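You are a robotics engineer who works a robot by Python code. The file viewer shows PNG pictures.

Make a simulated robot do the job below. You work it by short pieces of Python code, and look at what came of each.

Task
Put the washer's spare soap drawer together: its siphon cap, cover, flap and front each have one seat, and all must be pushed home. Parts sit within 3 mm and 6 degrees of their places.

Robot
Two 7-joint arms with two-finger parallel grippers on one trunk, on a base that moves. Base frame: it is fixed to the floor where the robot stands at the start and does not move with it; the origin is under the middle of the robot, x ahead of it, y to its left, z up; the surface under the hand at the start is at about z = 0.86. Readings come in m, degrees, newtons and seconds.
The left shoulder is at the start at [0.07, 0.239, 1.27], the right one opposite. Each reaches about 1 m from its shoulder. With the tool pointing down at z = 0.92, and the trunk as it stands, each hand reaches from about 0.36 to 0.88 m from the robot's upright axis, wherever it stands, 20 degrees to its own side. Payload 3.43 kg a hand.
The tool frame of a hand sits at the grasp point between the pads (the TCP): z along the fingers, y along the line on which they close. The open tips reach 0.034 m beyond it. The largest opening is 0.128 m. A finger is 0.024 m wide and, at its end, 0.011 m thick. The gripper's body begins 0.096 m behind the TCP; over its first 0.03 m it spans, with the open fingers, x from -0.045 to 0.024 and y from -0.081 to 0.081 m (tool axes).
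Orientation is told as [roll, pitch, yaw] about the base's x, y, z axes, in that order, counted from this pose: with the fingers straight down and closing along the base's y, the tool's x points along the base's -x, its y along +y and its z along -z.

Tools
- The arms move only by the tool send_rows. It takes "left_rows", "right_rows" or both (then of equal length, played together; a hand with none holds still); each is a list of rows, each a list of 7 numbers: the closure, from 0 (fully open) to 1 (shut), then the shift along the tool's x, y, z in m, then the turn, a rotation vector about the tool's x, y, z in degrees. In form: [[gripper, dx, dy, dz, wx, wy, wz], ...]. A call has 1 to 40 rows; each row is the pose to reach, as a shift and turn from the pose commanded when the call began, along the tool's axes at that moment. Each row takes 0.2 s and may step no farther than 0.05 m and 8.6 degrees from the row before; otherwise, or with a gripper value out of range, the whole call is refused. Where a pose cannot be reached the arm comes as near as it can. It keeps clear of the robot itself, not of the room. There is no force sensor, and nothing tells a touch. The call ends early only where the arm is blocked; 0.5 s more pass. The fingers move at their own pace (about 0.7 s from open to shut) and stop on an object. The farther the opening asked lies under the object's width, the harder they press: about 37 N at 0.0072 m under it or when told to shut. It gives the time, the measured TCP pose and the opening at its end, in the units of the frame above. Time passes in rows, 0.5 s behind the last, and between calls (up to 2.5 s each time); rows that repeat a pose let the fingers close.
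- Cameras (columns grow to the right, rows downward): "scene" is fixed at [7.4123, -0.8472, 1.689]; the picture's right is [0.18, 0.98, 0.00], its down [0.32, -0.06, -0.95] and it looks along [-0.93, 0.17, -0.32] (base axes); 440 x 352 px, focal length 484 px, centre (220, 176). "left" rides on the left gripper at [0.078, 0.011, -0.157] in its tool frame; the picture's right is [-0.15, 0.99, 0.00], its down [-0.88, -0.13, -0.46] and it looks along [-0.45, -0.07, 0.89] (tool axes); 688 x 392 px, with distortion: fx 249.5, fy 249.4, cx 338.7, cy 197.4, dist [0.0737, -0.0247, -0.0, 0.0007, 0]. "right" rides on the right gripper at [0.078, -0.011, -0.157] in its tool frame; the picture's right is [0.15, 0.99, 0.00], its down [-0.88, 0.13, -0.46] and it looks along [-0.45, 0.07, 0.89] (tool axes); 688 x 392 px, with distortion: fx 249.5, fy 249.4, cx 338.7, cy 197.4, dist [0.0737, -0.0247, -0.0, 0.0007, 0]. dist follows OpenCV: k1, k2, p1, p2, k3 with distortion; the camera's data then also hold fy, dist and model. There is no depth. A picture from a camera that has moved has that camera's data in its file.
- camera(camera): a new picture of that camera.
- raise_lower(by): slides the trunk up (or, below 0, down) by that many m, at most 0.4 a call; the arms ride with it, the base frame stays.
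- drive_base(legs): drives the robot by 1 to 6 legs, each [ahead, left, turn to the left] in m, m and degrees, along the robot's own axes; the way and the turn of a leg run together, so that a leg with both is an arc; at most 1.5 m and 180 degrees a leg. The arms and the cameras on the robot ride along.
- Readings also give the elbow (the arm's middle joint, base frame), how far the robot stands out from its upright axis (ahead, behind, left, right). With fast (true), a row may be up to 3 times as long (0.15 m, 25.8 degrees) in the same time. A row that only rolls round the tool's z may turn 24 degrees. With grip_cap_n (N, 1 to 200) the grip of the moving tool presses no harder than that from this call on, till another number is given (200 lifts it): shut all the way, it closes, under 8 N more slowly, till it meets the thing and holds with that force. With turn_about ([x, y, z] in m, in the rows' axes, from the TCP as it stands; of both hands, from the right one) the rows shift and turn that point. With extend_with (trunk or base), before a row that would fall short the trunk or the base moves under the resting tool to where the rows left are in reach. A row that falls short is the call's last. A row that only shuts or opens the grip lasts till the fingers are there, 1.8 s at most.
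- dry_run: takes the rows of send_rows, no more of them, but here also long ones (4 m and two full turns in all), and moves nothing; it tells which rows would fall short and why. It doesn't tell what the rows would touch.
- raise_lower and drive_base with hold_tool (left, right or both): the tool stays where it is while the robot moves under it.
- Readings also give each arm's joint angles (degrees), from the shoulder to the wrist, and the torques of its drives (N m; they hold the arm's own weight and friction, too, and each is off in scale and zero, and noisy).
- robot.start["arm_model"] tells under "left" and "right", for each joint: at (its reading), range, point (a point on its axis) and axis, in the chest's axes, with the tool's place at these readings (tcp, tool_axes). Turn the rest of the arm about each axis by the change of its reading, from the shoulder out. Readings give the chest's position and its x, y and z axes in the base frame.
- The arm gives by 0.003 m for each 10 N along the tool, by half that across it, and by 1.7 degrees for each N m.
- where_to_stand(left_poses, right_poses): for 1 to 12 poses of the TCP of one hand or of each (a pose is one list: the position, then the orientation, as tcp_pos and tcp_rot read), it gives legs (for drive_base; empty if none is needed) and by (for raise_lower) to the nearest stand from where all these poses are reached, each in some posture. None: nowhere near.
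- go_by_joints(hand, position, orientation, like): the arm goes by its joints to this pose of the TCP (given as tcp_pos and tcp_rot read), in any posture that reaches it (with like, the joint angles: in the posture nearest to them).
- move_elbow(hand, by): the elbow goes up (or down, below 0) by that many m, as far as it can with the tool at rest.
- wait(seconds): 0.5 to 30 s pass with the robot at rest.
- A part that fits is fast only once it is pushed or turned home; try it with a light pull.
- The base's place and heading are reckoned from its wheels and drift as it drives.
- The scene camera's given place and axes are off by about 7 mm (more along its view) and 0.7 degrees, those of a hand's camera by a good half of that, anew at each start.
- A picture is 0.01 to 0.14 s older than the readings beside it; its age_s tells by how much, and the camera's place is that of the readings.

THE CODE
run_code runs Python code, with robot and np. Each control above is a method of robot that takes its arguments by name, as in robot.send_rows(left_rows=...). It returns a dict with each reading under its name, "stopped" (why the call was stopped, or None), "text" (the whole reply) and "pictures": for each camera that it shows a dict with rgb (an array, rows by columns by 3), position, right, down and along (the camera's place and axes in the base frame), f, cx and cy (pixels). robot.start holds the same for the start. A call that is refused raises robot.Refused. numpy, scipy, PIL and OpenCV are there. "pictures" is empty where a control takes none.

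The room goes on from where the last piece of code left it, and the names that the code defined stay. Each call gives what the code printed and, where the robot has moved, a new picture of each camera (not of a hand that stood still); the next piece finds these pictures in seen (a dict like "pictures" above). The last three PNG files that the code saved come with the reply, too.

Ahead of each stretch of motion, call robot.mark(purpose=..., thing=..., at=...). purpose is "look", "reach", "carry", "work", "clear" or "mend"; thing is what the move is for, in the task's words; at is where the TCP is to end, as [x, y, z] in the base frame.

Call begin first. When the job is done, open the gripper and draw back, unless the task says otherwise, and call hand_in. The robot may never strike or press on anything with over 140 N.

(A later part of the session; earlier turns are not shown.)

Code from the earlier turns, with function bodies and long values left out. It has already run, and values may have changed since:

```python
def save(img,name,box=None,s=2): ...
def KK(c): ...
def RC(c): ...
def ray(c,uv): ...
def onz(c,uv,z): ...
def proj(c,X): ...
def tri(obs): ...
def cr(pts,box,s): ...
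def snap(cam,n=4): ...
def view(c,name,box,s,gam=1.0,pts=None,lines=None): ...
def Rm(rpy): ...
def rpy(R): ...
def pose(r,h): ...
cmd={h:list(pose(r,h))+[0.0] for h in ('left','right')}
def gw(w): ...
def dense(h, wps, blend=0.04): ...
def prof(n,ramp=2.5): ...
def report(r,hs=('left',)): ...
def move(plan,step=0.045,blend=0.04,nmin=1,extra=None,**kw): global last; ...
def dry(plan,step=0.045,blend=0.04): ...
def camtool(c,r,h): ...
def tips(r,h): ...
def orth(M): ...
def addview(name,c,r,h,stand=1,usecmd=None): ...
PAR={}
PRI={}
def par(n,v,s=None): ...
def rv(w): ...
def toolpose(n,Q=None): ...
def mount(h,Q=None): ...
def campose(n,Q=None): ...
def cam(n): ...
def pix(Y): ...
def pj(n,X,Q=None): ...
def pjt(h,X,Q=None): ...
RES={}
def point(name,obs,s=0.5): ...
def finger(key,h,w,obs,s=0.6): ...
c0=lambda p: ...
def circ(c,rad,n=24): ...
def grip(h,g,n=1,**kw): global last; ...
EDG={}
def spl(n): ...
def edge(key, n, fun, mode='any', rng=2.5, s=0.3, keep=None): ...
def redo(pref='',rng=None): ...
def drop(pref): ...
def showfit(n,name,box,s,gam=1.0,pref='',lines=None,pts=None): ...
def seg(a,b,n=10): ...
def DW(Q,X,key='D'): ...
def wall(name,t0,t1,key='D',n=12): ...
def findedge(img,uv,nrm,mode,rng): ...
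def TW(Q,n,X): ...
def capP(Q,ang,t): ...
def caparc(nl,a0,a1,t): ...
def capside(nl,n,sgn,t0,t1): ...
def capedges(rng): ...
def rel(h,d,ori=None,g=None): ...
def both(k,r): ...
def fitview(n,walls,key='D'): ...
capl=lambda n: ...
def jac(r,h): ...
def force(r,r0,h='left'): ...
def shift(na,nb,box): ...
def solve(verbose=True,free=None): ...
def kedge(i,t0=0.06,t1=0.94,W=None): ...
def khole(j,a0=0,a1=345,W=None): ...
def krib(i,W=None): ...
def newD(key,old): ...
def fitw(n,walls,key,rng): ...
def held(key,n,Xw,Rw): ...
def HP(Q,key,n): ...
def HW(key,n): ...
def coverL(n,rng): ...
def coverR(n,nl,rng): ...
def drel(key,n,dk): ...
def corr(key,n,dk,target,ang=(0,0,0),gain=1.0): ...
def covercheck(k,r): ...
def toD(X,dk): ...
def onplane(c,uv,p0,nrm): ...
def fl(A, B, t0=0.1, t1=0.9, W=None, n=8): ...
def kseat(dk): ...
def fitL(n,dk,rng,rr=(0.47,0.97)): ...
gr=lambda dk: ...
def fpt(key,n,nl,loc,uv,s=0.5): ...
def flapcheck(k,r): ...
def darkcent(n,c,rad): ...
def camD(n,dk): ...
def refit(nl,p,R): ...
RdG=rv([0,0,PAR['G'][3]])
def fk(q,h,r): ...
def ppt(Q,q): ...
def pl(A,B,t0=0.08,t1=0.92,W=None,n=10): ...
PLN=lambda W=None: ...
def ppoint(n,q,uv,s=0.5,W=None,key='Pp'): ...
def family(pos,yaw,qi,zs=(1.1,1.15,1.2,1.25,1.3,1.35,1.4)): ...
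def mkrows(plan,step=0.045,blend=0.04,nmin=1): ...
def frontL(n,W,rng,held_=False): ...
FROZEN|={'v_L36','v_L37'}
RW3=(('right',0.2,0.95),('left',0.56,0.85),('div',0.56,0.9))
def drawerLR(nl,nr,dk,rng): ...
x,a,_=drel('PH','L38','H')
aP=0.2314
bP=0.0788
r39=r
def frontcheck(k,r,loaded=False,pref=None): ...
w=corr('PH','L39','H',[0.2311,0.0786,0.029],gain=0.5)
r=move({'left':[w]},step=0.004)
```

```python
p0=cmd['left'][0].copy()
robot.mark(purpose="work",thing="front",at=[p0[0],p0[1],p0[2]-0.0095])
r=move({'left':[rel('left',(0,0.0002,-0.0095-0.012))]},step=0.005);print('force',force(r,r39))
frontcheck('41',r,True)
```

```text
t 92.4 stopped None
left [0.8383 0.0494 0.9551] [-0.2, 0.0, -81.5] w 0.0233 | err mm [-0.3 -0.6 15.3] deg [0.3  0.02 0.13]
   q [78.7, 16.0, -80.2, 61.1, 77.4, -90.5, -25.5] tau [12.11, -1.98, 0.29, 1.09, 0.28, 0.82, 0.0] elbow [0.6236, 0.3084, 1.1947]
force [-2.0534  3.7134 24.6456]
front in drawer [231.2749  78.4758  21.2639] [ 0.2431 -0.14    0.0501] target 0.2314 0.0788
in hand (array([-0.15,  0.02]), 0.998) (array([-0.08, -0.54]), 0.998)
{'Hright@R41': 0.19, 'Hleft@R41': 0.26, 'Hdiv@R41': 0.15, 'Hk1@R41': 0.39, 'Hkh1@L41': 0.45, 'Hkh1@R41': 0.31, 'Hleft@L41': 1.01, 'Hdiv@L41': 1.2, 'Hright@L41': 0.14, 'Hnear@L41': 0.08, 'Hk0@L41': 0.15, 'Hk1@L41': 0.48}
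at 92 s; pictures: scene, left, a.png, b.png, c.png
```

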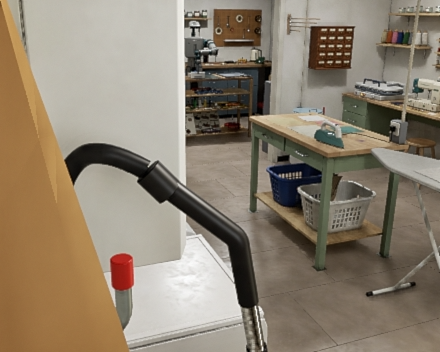

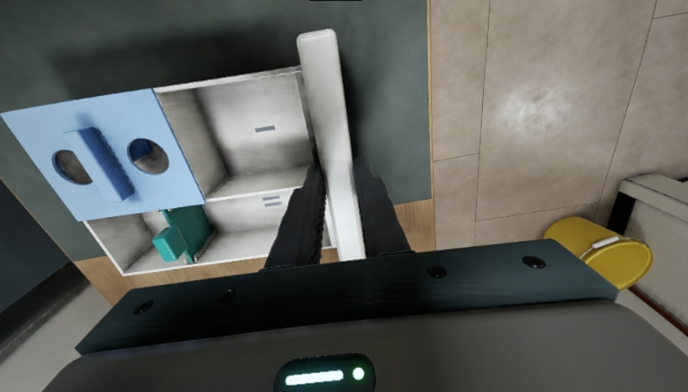

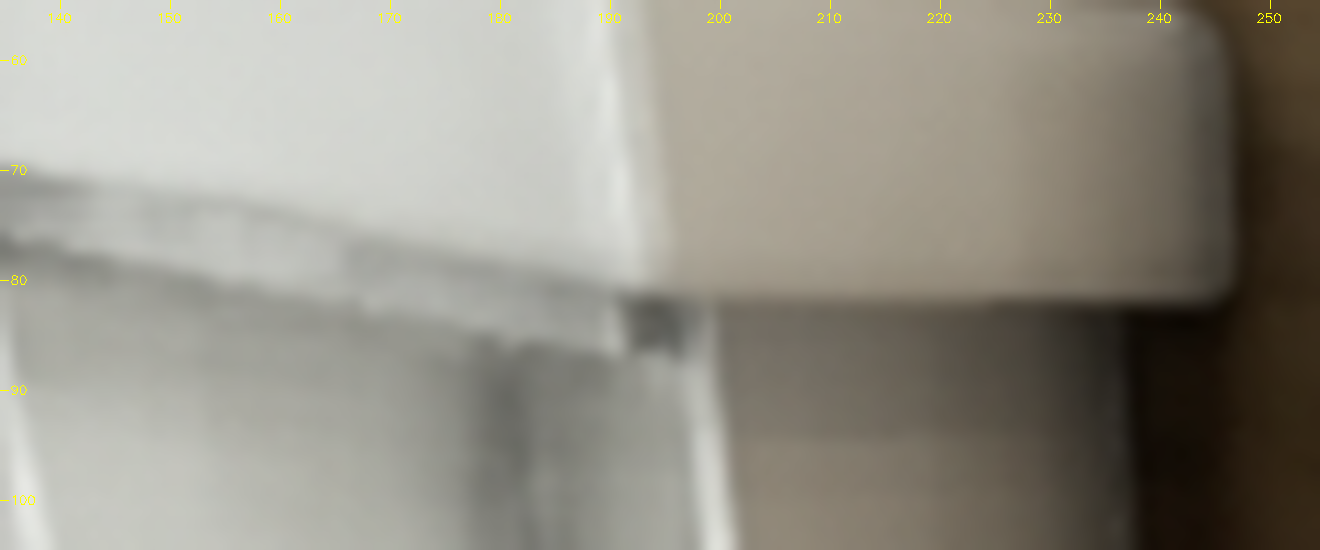

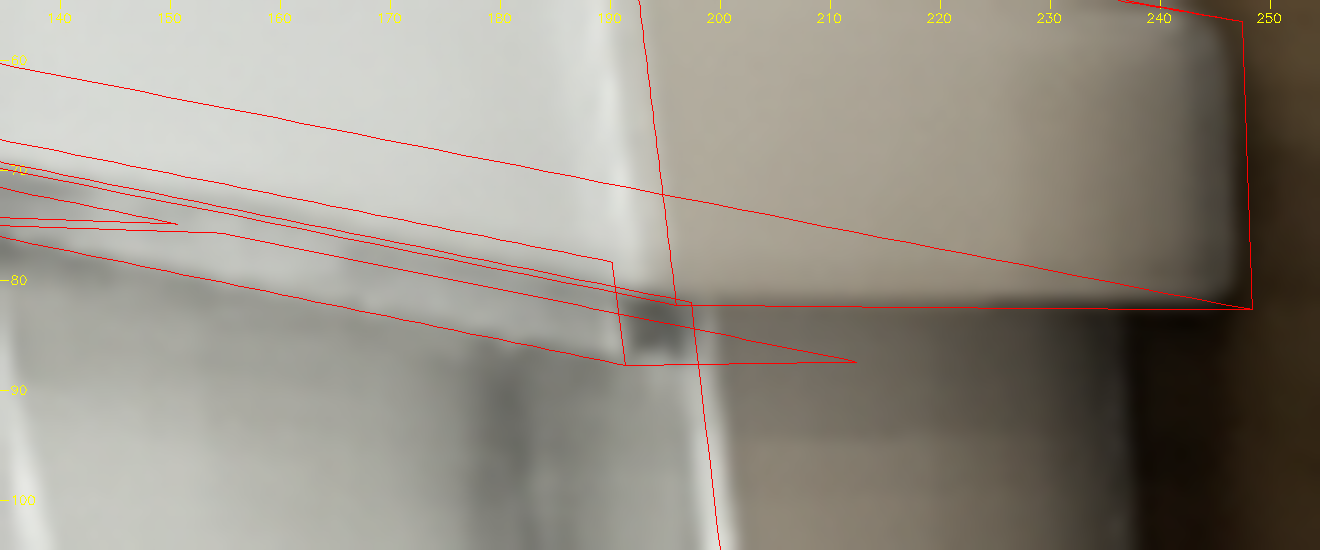

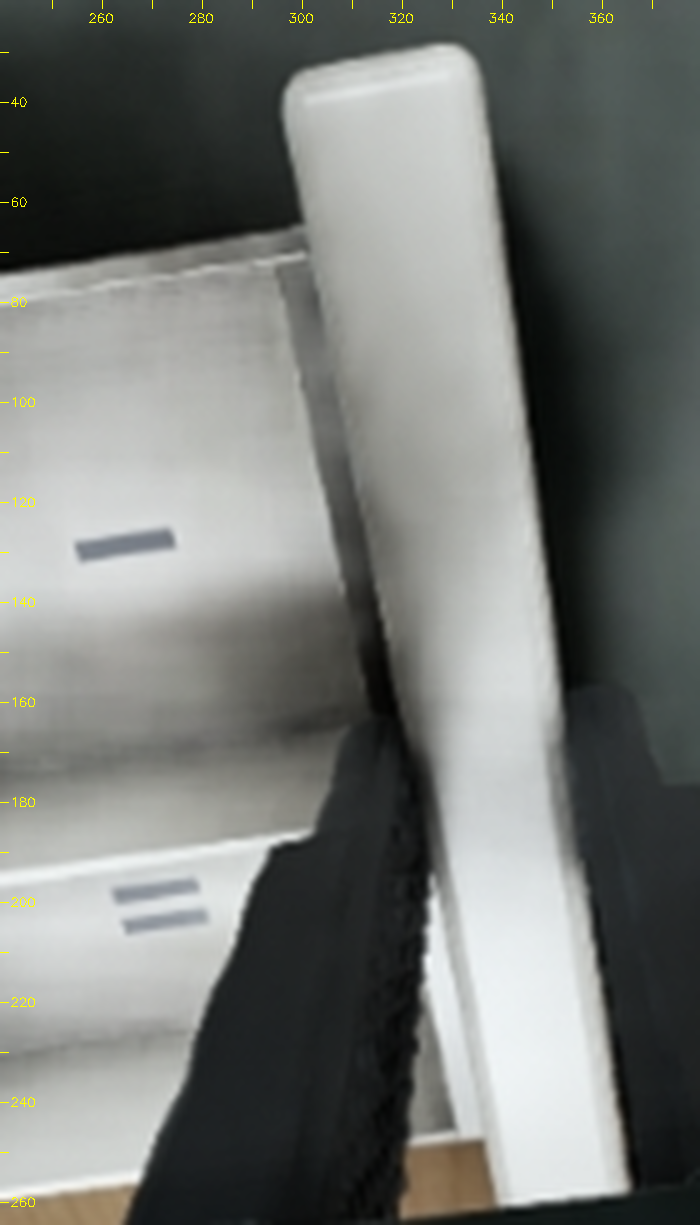

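```python
p0=cmd['left'][0].copy();zc=0.9538
robot.mark(purpose="work",thing="front",at=[p0[0],p0[1],zc+0.0035])
r=move({'left':[((p0[0],p0[1],zc+0.0035),None,None)]},step=0.006);print('force',force(r,r39))
frontcheck('42',r,True)
print({k:shift('L41','L42',bx) for k,bx in {'I':(250,118,280,140),'II':(255,190,285,212),'cover':(120,130,180,180),'corner':(108,260,140,282),'mat':(415,185,445,215)}.items()})
```

```text
t 93.9 stopped None
left [0.8391 0.0495 0.9561] [0.0, -0.2, -81.4] w 0.0233 | err mm [ 0.5 -0.5 -1.2] deg [ 0.13 -0.21  0.23]
   q [78.8, 16.5, -80.0, 62.7, 77.1, -90.7, -24.5] tau [30.85, -1.41, 6.86, 2.75, 0.43, -0.24, -0.09] elbow [0.6199, 0.3116, 1.1999]
force [ 0.9065  0.251  -3.4961]
front in drawer [231.263   78.5345  21.4211] [ 0.2    -0.1159  0.0517] target 0.2314 0.0788
in hand (array([-0.14, -0.02]), 0.998) (array([-0.06, -0.62]), 0.998)
{'Hright@R42': 0.15, 'Hleft@R42': 0.21, 'Hdiv@R42': 0.14, 'Hk1@R42': 0.34, 'Hkh1@L42': 0.37, 'Hkh1@R42': 0.34, 'Hleft@L42': 0.66, 'Hdiv@L42': 1.17, 'Hright@L42': 0.14, 'Hnear@L42': 0.06, 'Hk0@L42': 0.1, 'Hk1@L42': 0.44}
{'I': (array([ 0.12, -0.06]), 0.999), 'II': (array([ 0.09, -0.05]), 0.995), 'cover': (array([ 0.17, -0.  ]), 0.999), 'corner': (array([ 0.21, -0.09]), 0.995), 'mat': (array([-1.18, -0.55]), 0.993)}
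at 94 s; pictures: scene, a.png, b.png, c.png
```

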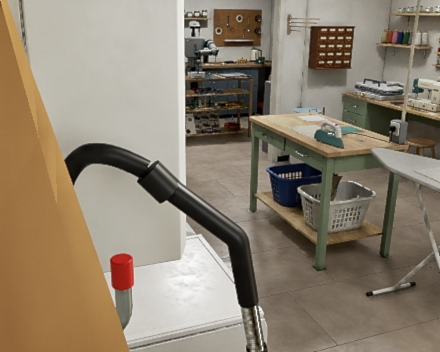

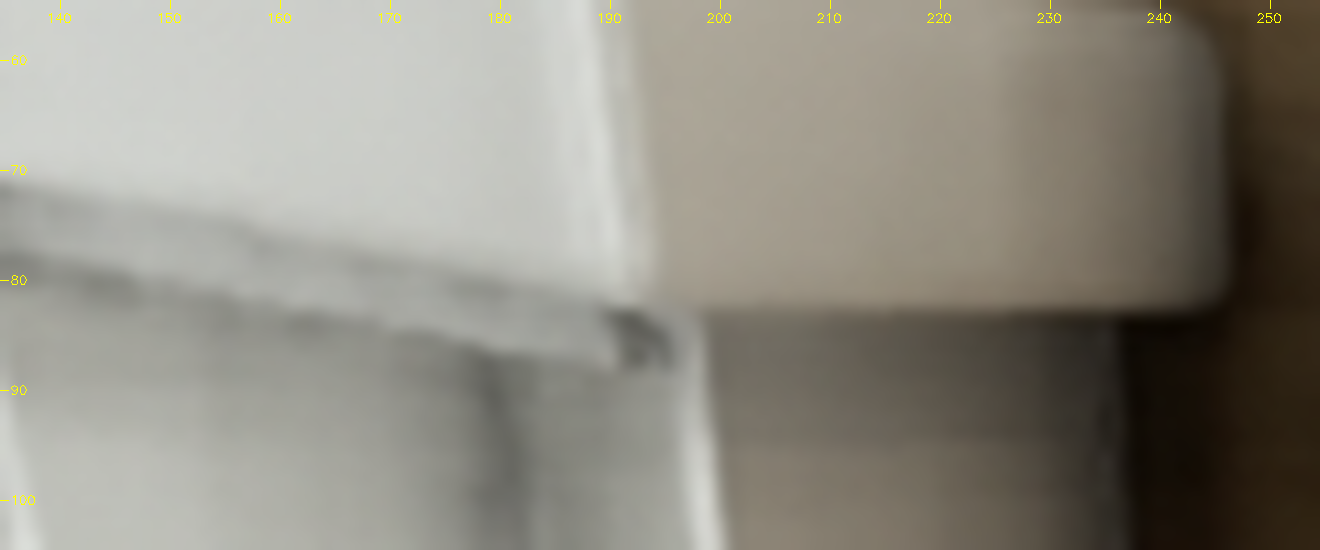

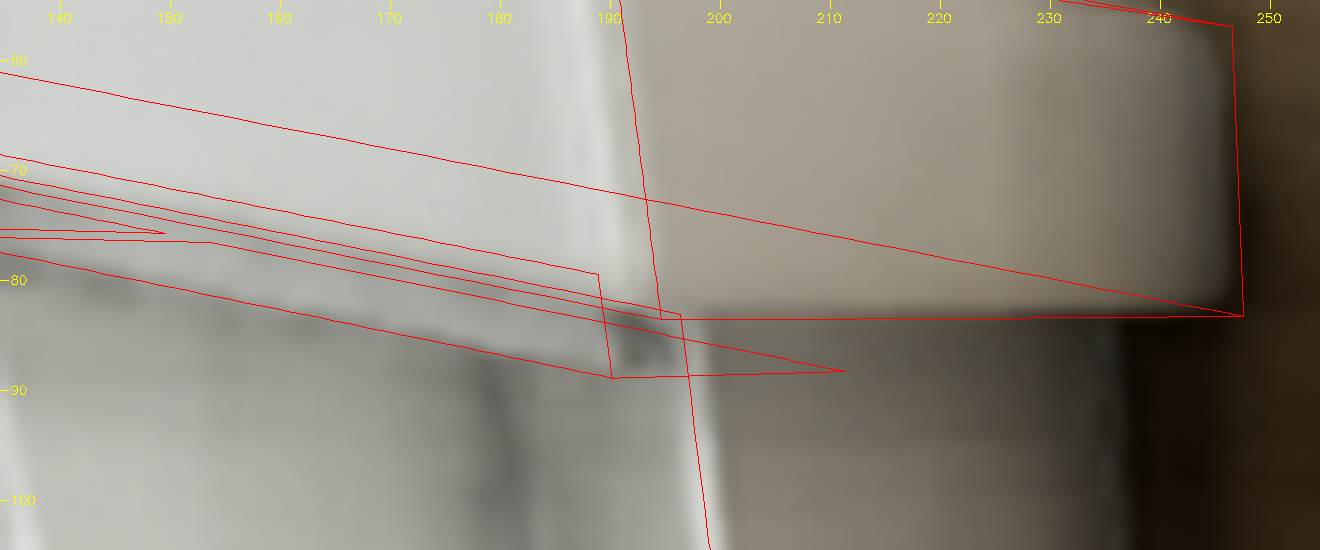

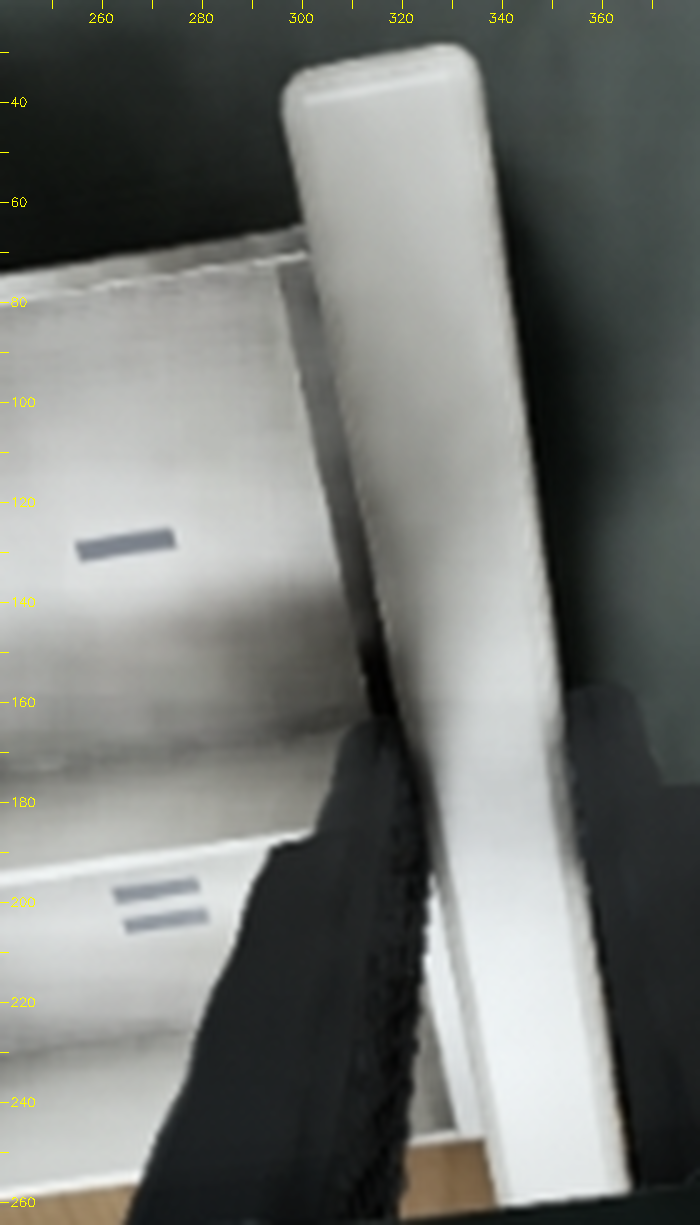

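```python
for k,bx in {'rail tip':(334,200,341,210),'plate end':(341,199,347,209),'near rail':(324,136,331,144),'plate near':(330,139,339,150),'tab':(331,160,344,175)}.items(): print(k,shift('L34','L35',bx))
p0=cmd['left'][0].copy()
robot.mark(purpose="clear",thing="front",at=[p0[0],p0[1],zc])
r=move({'left':[((p0[0],p0[1],zc-0.0005),None,None)]},step=0.004,extra=[gw(0.045)])
T=DW(PAR,[(0.069,0.034,0.0175)],'H')[0];print(T)
plan={'left':[((p0[0],p0[1],1.005),None,None),((T[0]+0.02,T[1]+0.008,1.005),None,1.0),((T[0],T[1],0.995),None,None),((T[0],T[1],T[2]+0.034+0.008),None,None)]}
d=dry(plan,step=0.035,blend=0.02)
if 'every row is in reach' in d['text']:
    robot.mark(purpose="reach",thing="flap",at=[T[0],T[1],T[2]+0.042])
    r=move(plan,step=0.035,blend=0.02);r43=r
    both('43',r)
    view(cam('L43'),'a.png',(200,0,600,270),3,pts=[T])
    view(cam('R43'),'b.png',(20,20,270,260),4.5,pts=[T])
```

```text
rail tip None
plate end (array([1.26, 0.18]), 0.892)
near rail (array([1.86, 0.91]), 0.927)
plate near (array([1.76, 0.82]), 0.969)
tab (array([1.23, 1.27]), 0.957)
t 94.7 stopped None
left [0.8389 0.05   0.9548] [-0.4, 0.0, -81.3] w 0.0453 | err mm [ 0.3 -0.   1.5] deg [0.27 0.22 0.33]
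   q [78.6, 16.3, -79.9, 61.9, 77.2, -90.8, -25.1] tau [27.48, -1.78, 5.59, 2.0, 0.34, -0.43, -0.05] elbow [0.623, 0.316, 1.1989]
[ 0.6835 -0.0174  0.9328]
10 rows: every row is in reach
t 97.1 stopped None
left [ 0.6838 -0.02    0.9744] [-0.3, -0.4, -81.4] w 0.0 | err mm [ 0.3 -2.6 -0.4] deg [-0.11  0.06  0.23]
   q [77.2, 16.5, -80.7, 91.6, 77.8, -95.3, 3.8] tau [24.62, -2.48, 7.06, 2.58, 0.2, -0.19, -0.03] elbow [0.6166, 0.3159, 1.1883]
at 97 s; pictures: scene, left, a.png, b.png
```

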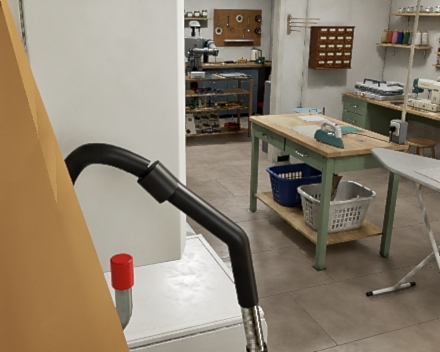

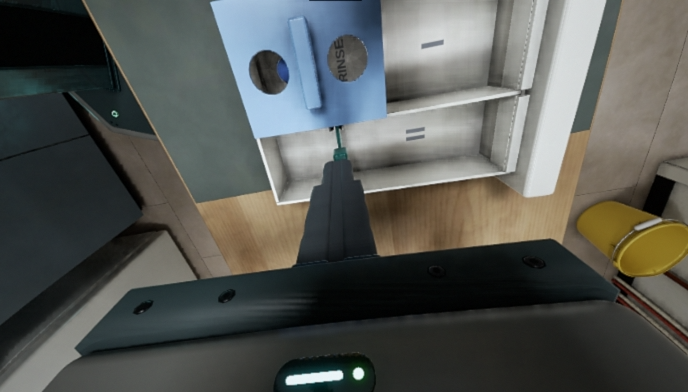

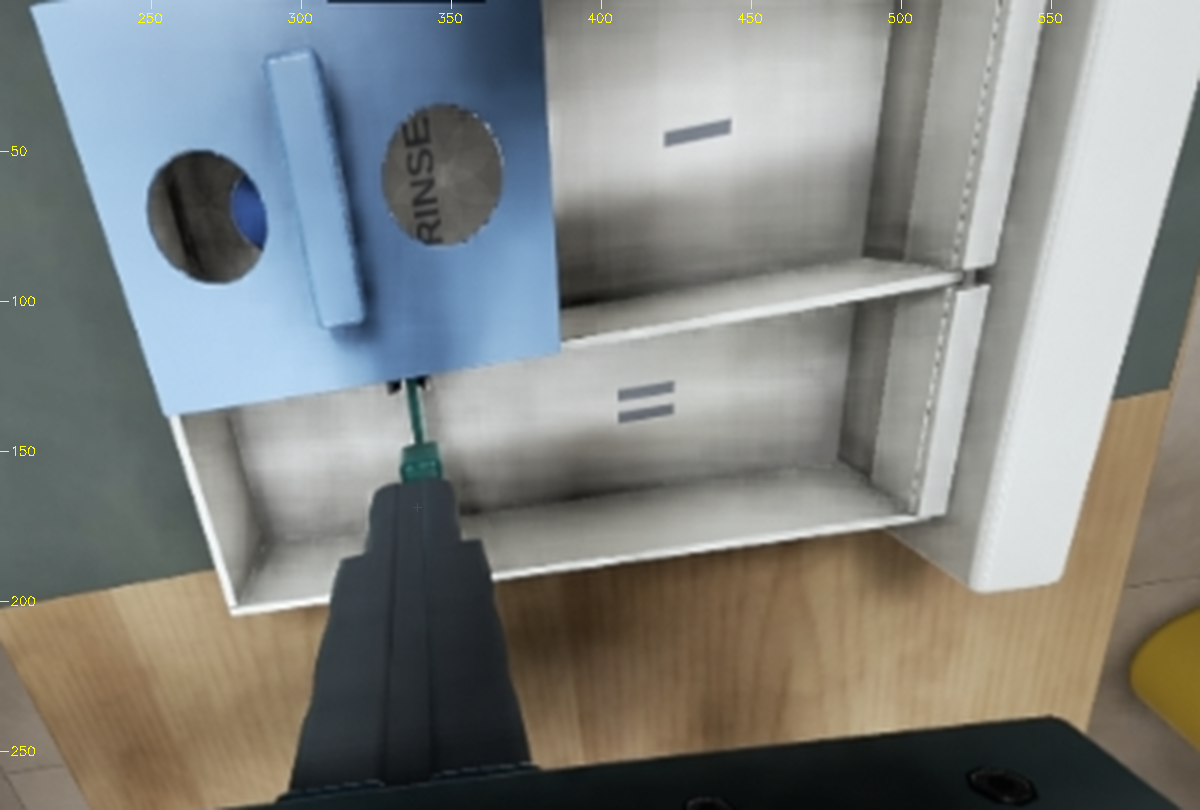

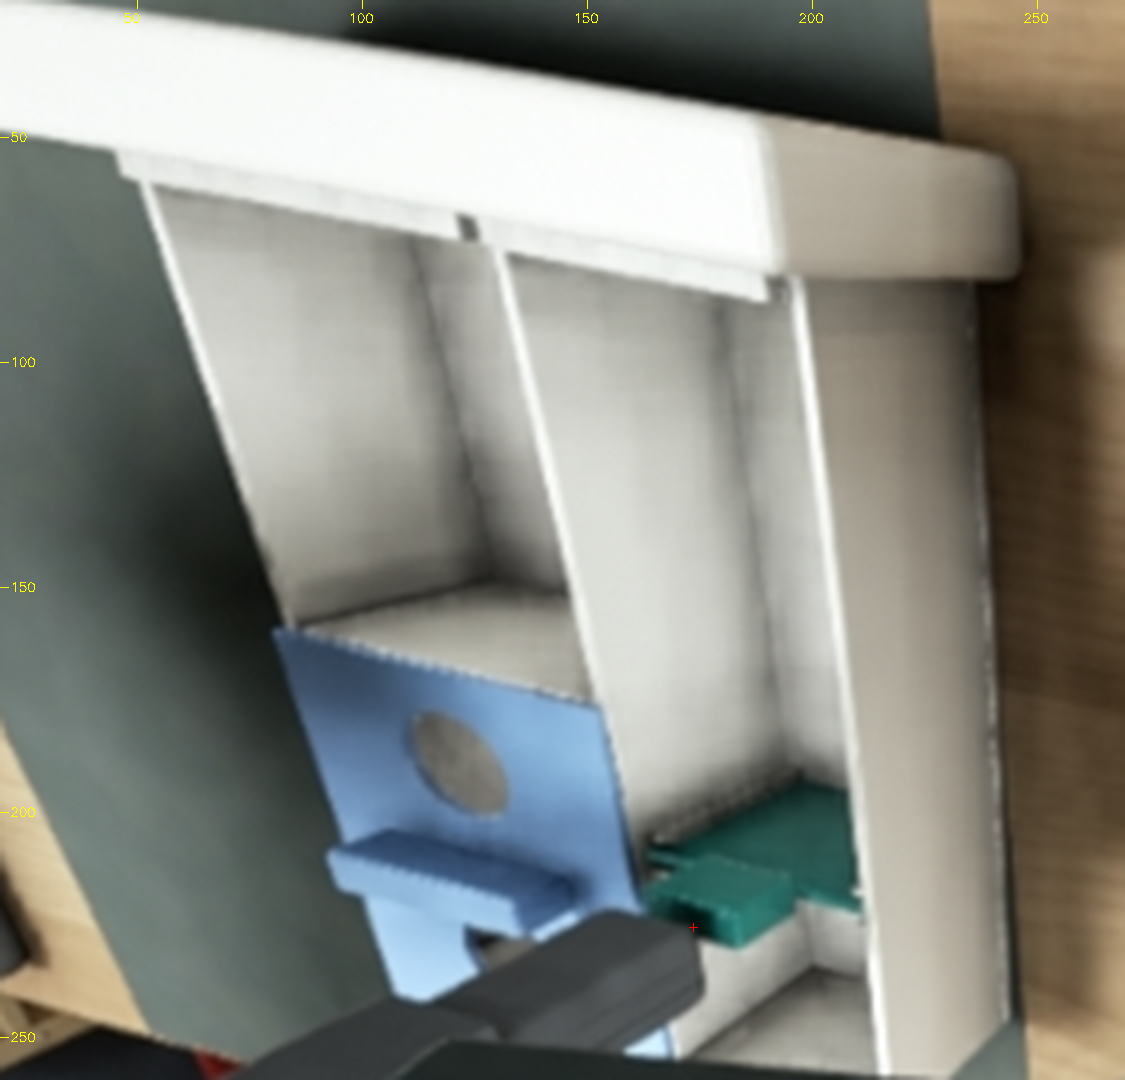

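```python
dxy=RdG@np.array([0.0015,0.001,0])
robot.mark(purpose="work",thing="flap",at=[T[0]+dxy[0],T[1]+dxy[1],T[2]+0.034])
r=move({'left':[rel('left',dxy+[0,0,-0.004]),rel('left',dxy+[0,0,-0.008-0.016])]},step=0.005,blend=0.001);print('force',force(r,r43))
addview('L44',snap('left'),r,'left');addview('R44',snap('right'),r,'right');FROZEN|={'v_L43','v_R43','v_L44','v_R44'}
view(cam('R44'),'b.png',(130,170,240,260),9,gam=0.8)
print({k:shift('R43','R44',bx) for k,bx in {'flap edge':(196,214,211,228),'flap foot':(188,186,208,200),'cover':(108,172,136,202),'wall':(205,150,220,180)}.items()})
```

```text
t 98.9 stopped None
left [ 0.6841 -0.0169  0.9664] [0.2, -0.4, -81.4] w 0.0 | err mm [-0.8 -0.7 15.6] deg [-0.04 -0.44  0.23]
   q [76.3, 16.5, -81.1, 91.1, 76.7, -94.6, 3.2] tau [10.09, -1.27, -1.38, 0.74, 0.31, 0.23, 0.03] elbow [0.6171, 0.3175, 1.1815]
force [ 0.0112  1.7516 26.0602]
{'flap edge': (array([ 0.1 , -1.42]), 0.994), 'flap foot': (array([-0.15, -1.17]), 0.996), 'cover': (array([ 0.76, -1.51]), 0.952), 'wall': (array([ 0.2 , -4.38]), 0.997)}
at 99 s; pictures: scene, left, b.png
```

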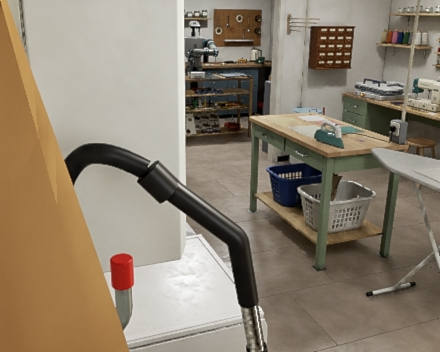

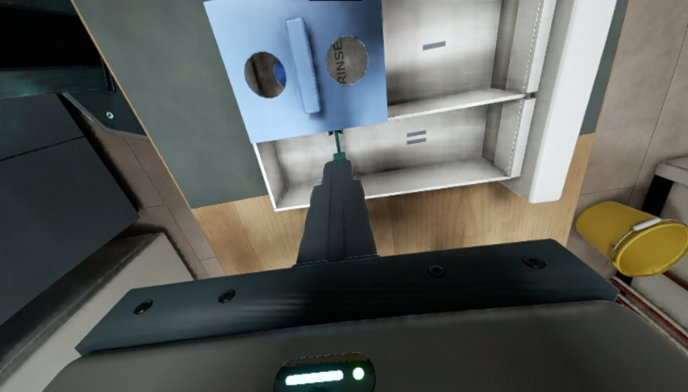

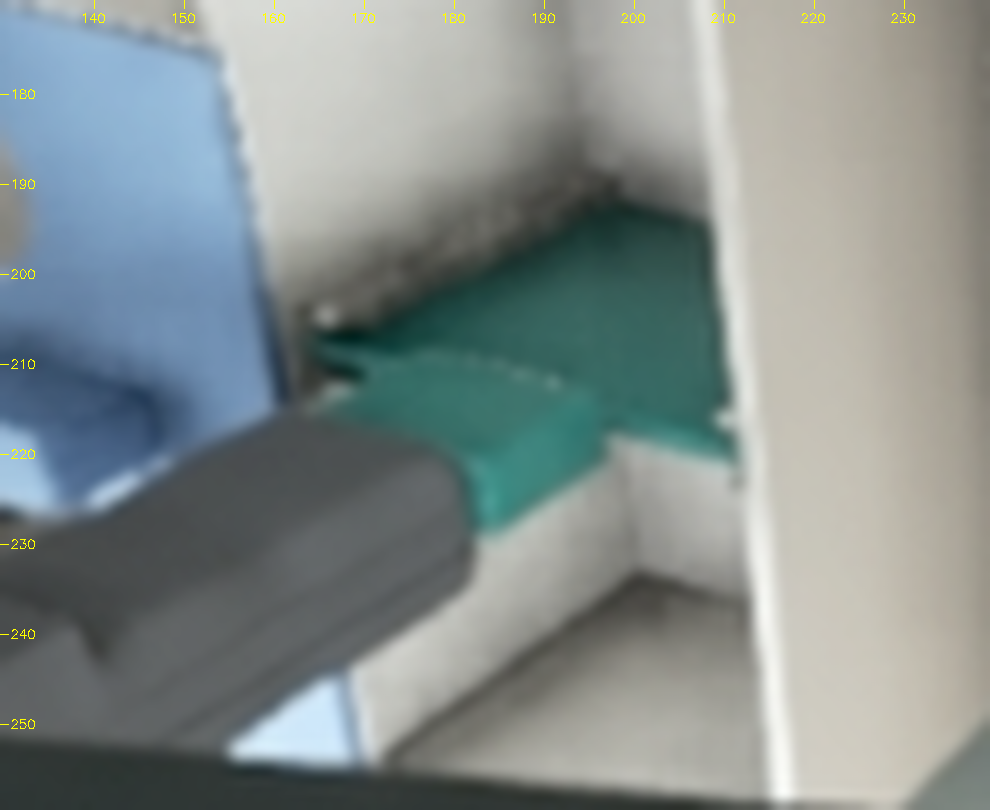

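```python
p0=cmd['left'][0].copy();pr=cmd['right'][0].copy()
plan={'left':[((p0[0],p0[1],1.02),None,None),((0.68,0.06,1.10),None,0.0)],'right':[(pr+[-0.05,-0.05,0.11],None,0.0)]}
d=dry(plan,step=0.035,blend=0.02)
if 'every row is in reach' in d['text']:
    robot.mark(purpose="clear",thing="soap drawer",at=[0.68,0.06,1.10])
    r=move(plan,step=0.035,blend=0.02)
    both('45',r)
    view(cam('L45'),'a.png',(240,60,520,260),4.2)
    view(cam('R45'),'b.png',(60,0,300,220),5)
```

```text
8 rows: every row is in reach
t 102.1 stopped None
left [0.6781 0.0599 1.1017] [-0.4, -0.1, -81.4] w 0.1279 | err mm [-1.9 -0.1  1.7] deg [0.17 0.2  0.23]
   q [87.7, 26.3, -77.1, 101.4, 90.4, -101.7, 5.2] tau [24.31, -1.74, 6.43, 1.61, 0.27, -0.28, 0.04] elbow [0.6198, 0.3886, 1.2707]
right [ 0.7624 -0.2321  1.0795] [-14.9, -0.2, -172.0] w 0.1276 | err mm [-0.1  1.8 -0.5] deg [-0.13  0.18  0.  ]
   q [89.0, 28.1, -81.9, 66.0, -79.8, 91.9, 18.8] tau [26.95, 3.6, 7.5, -0.8, 0.36, 0.21, 0.15] elbow [0.4515, -0.4052, 1.2718]
at 102 s; pictures: scene, right, left, a.png, b.png
```

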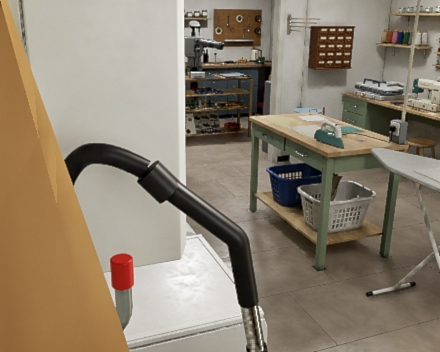

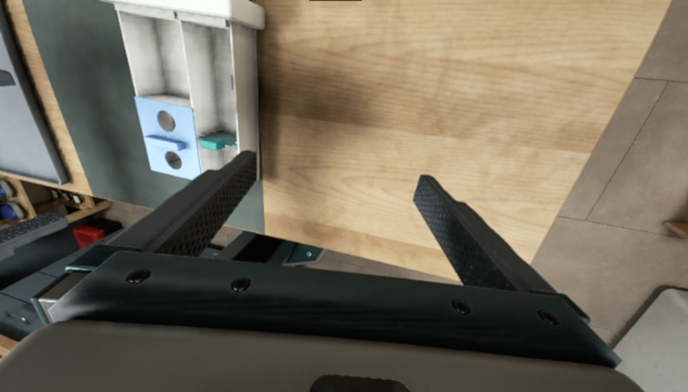

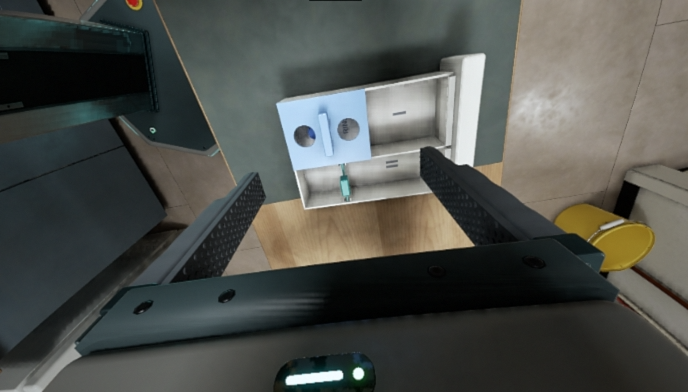

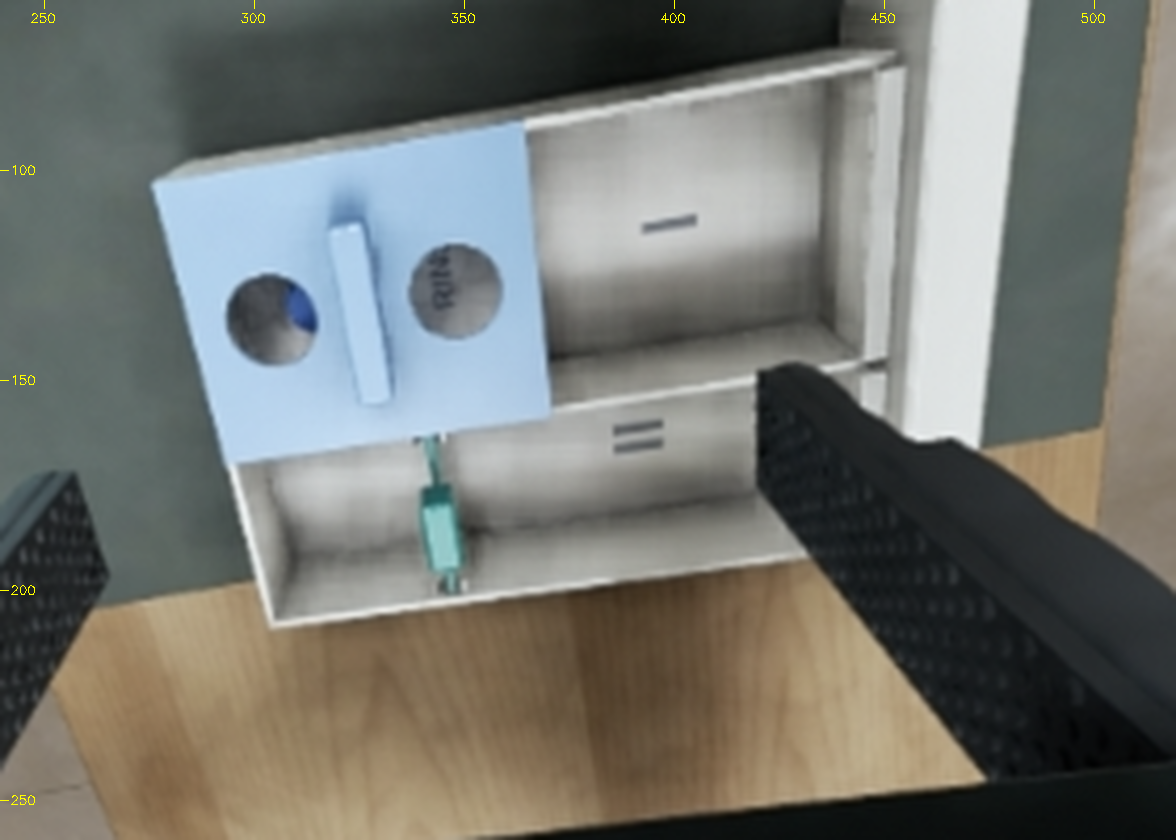

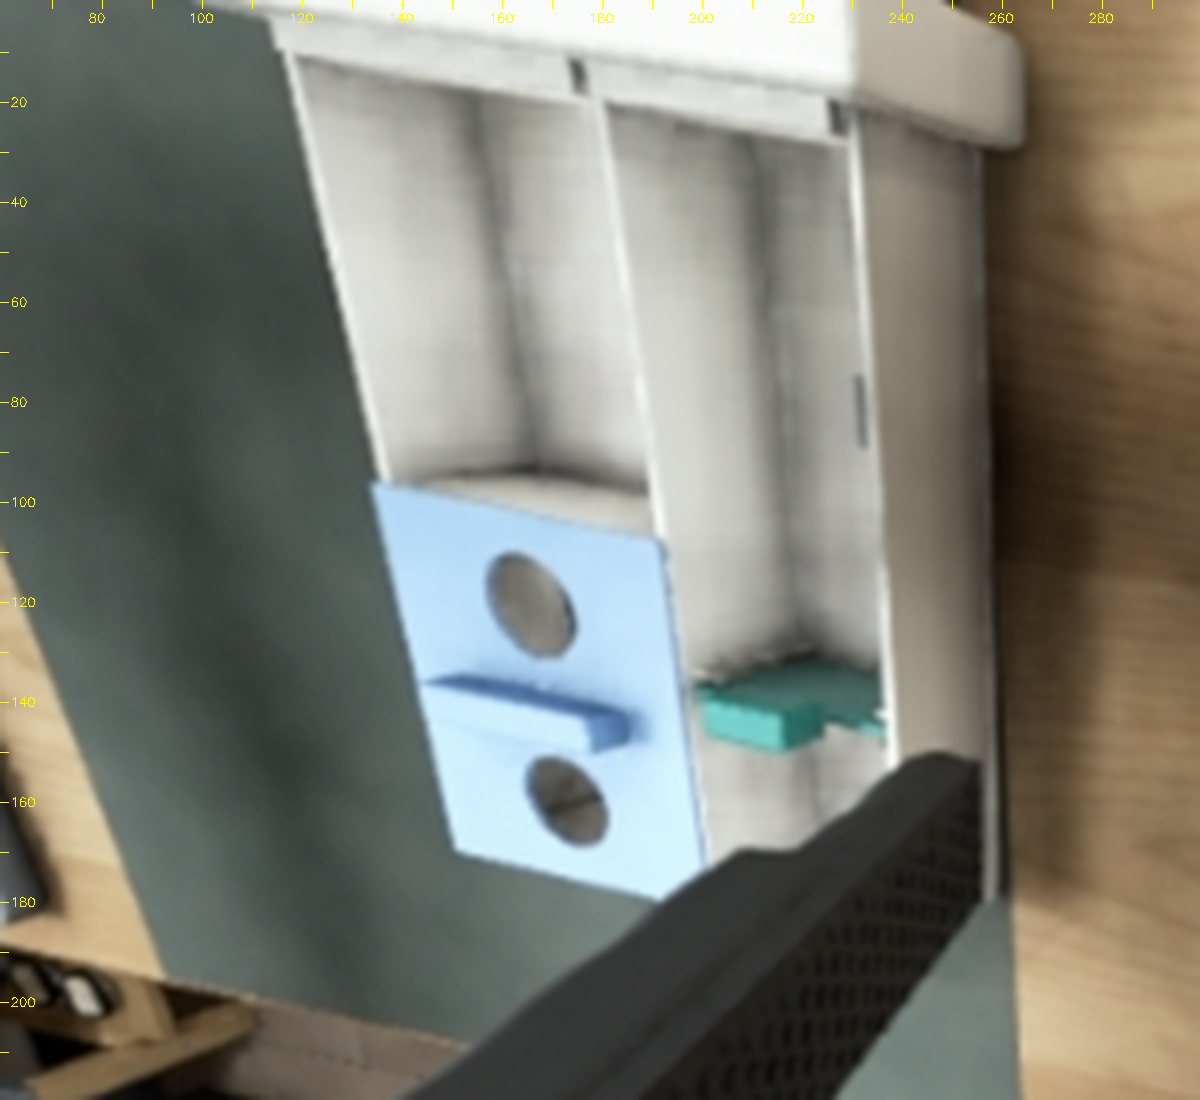

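Request:
hand_in()

```text
Handed in.
```

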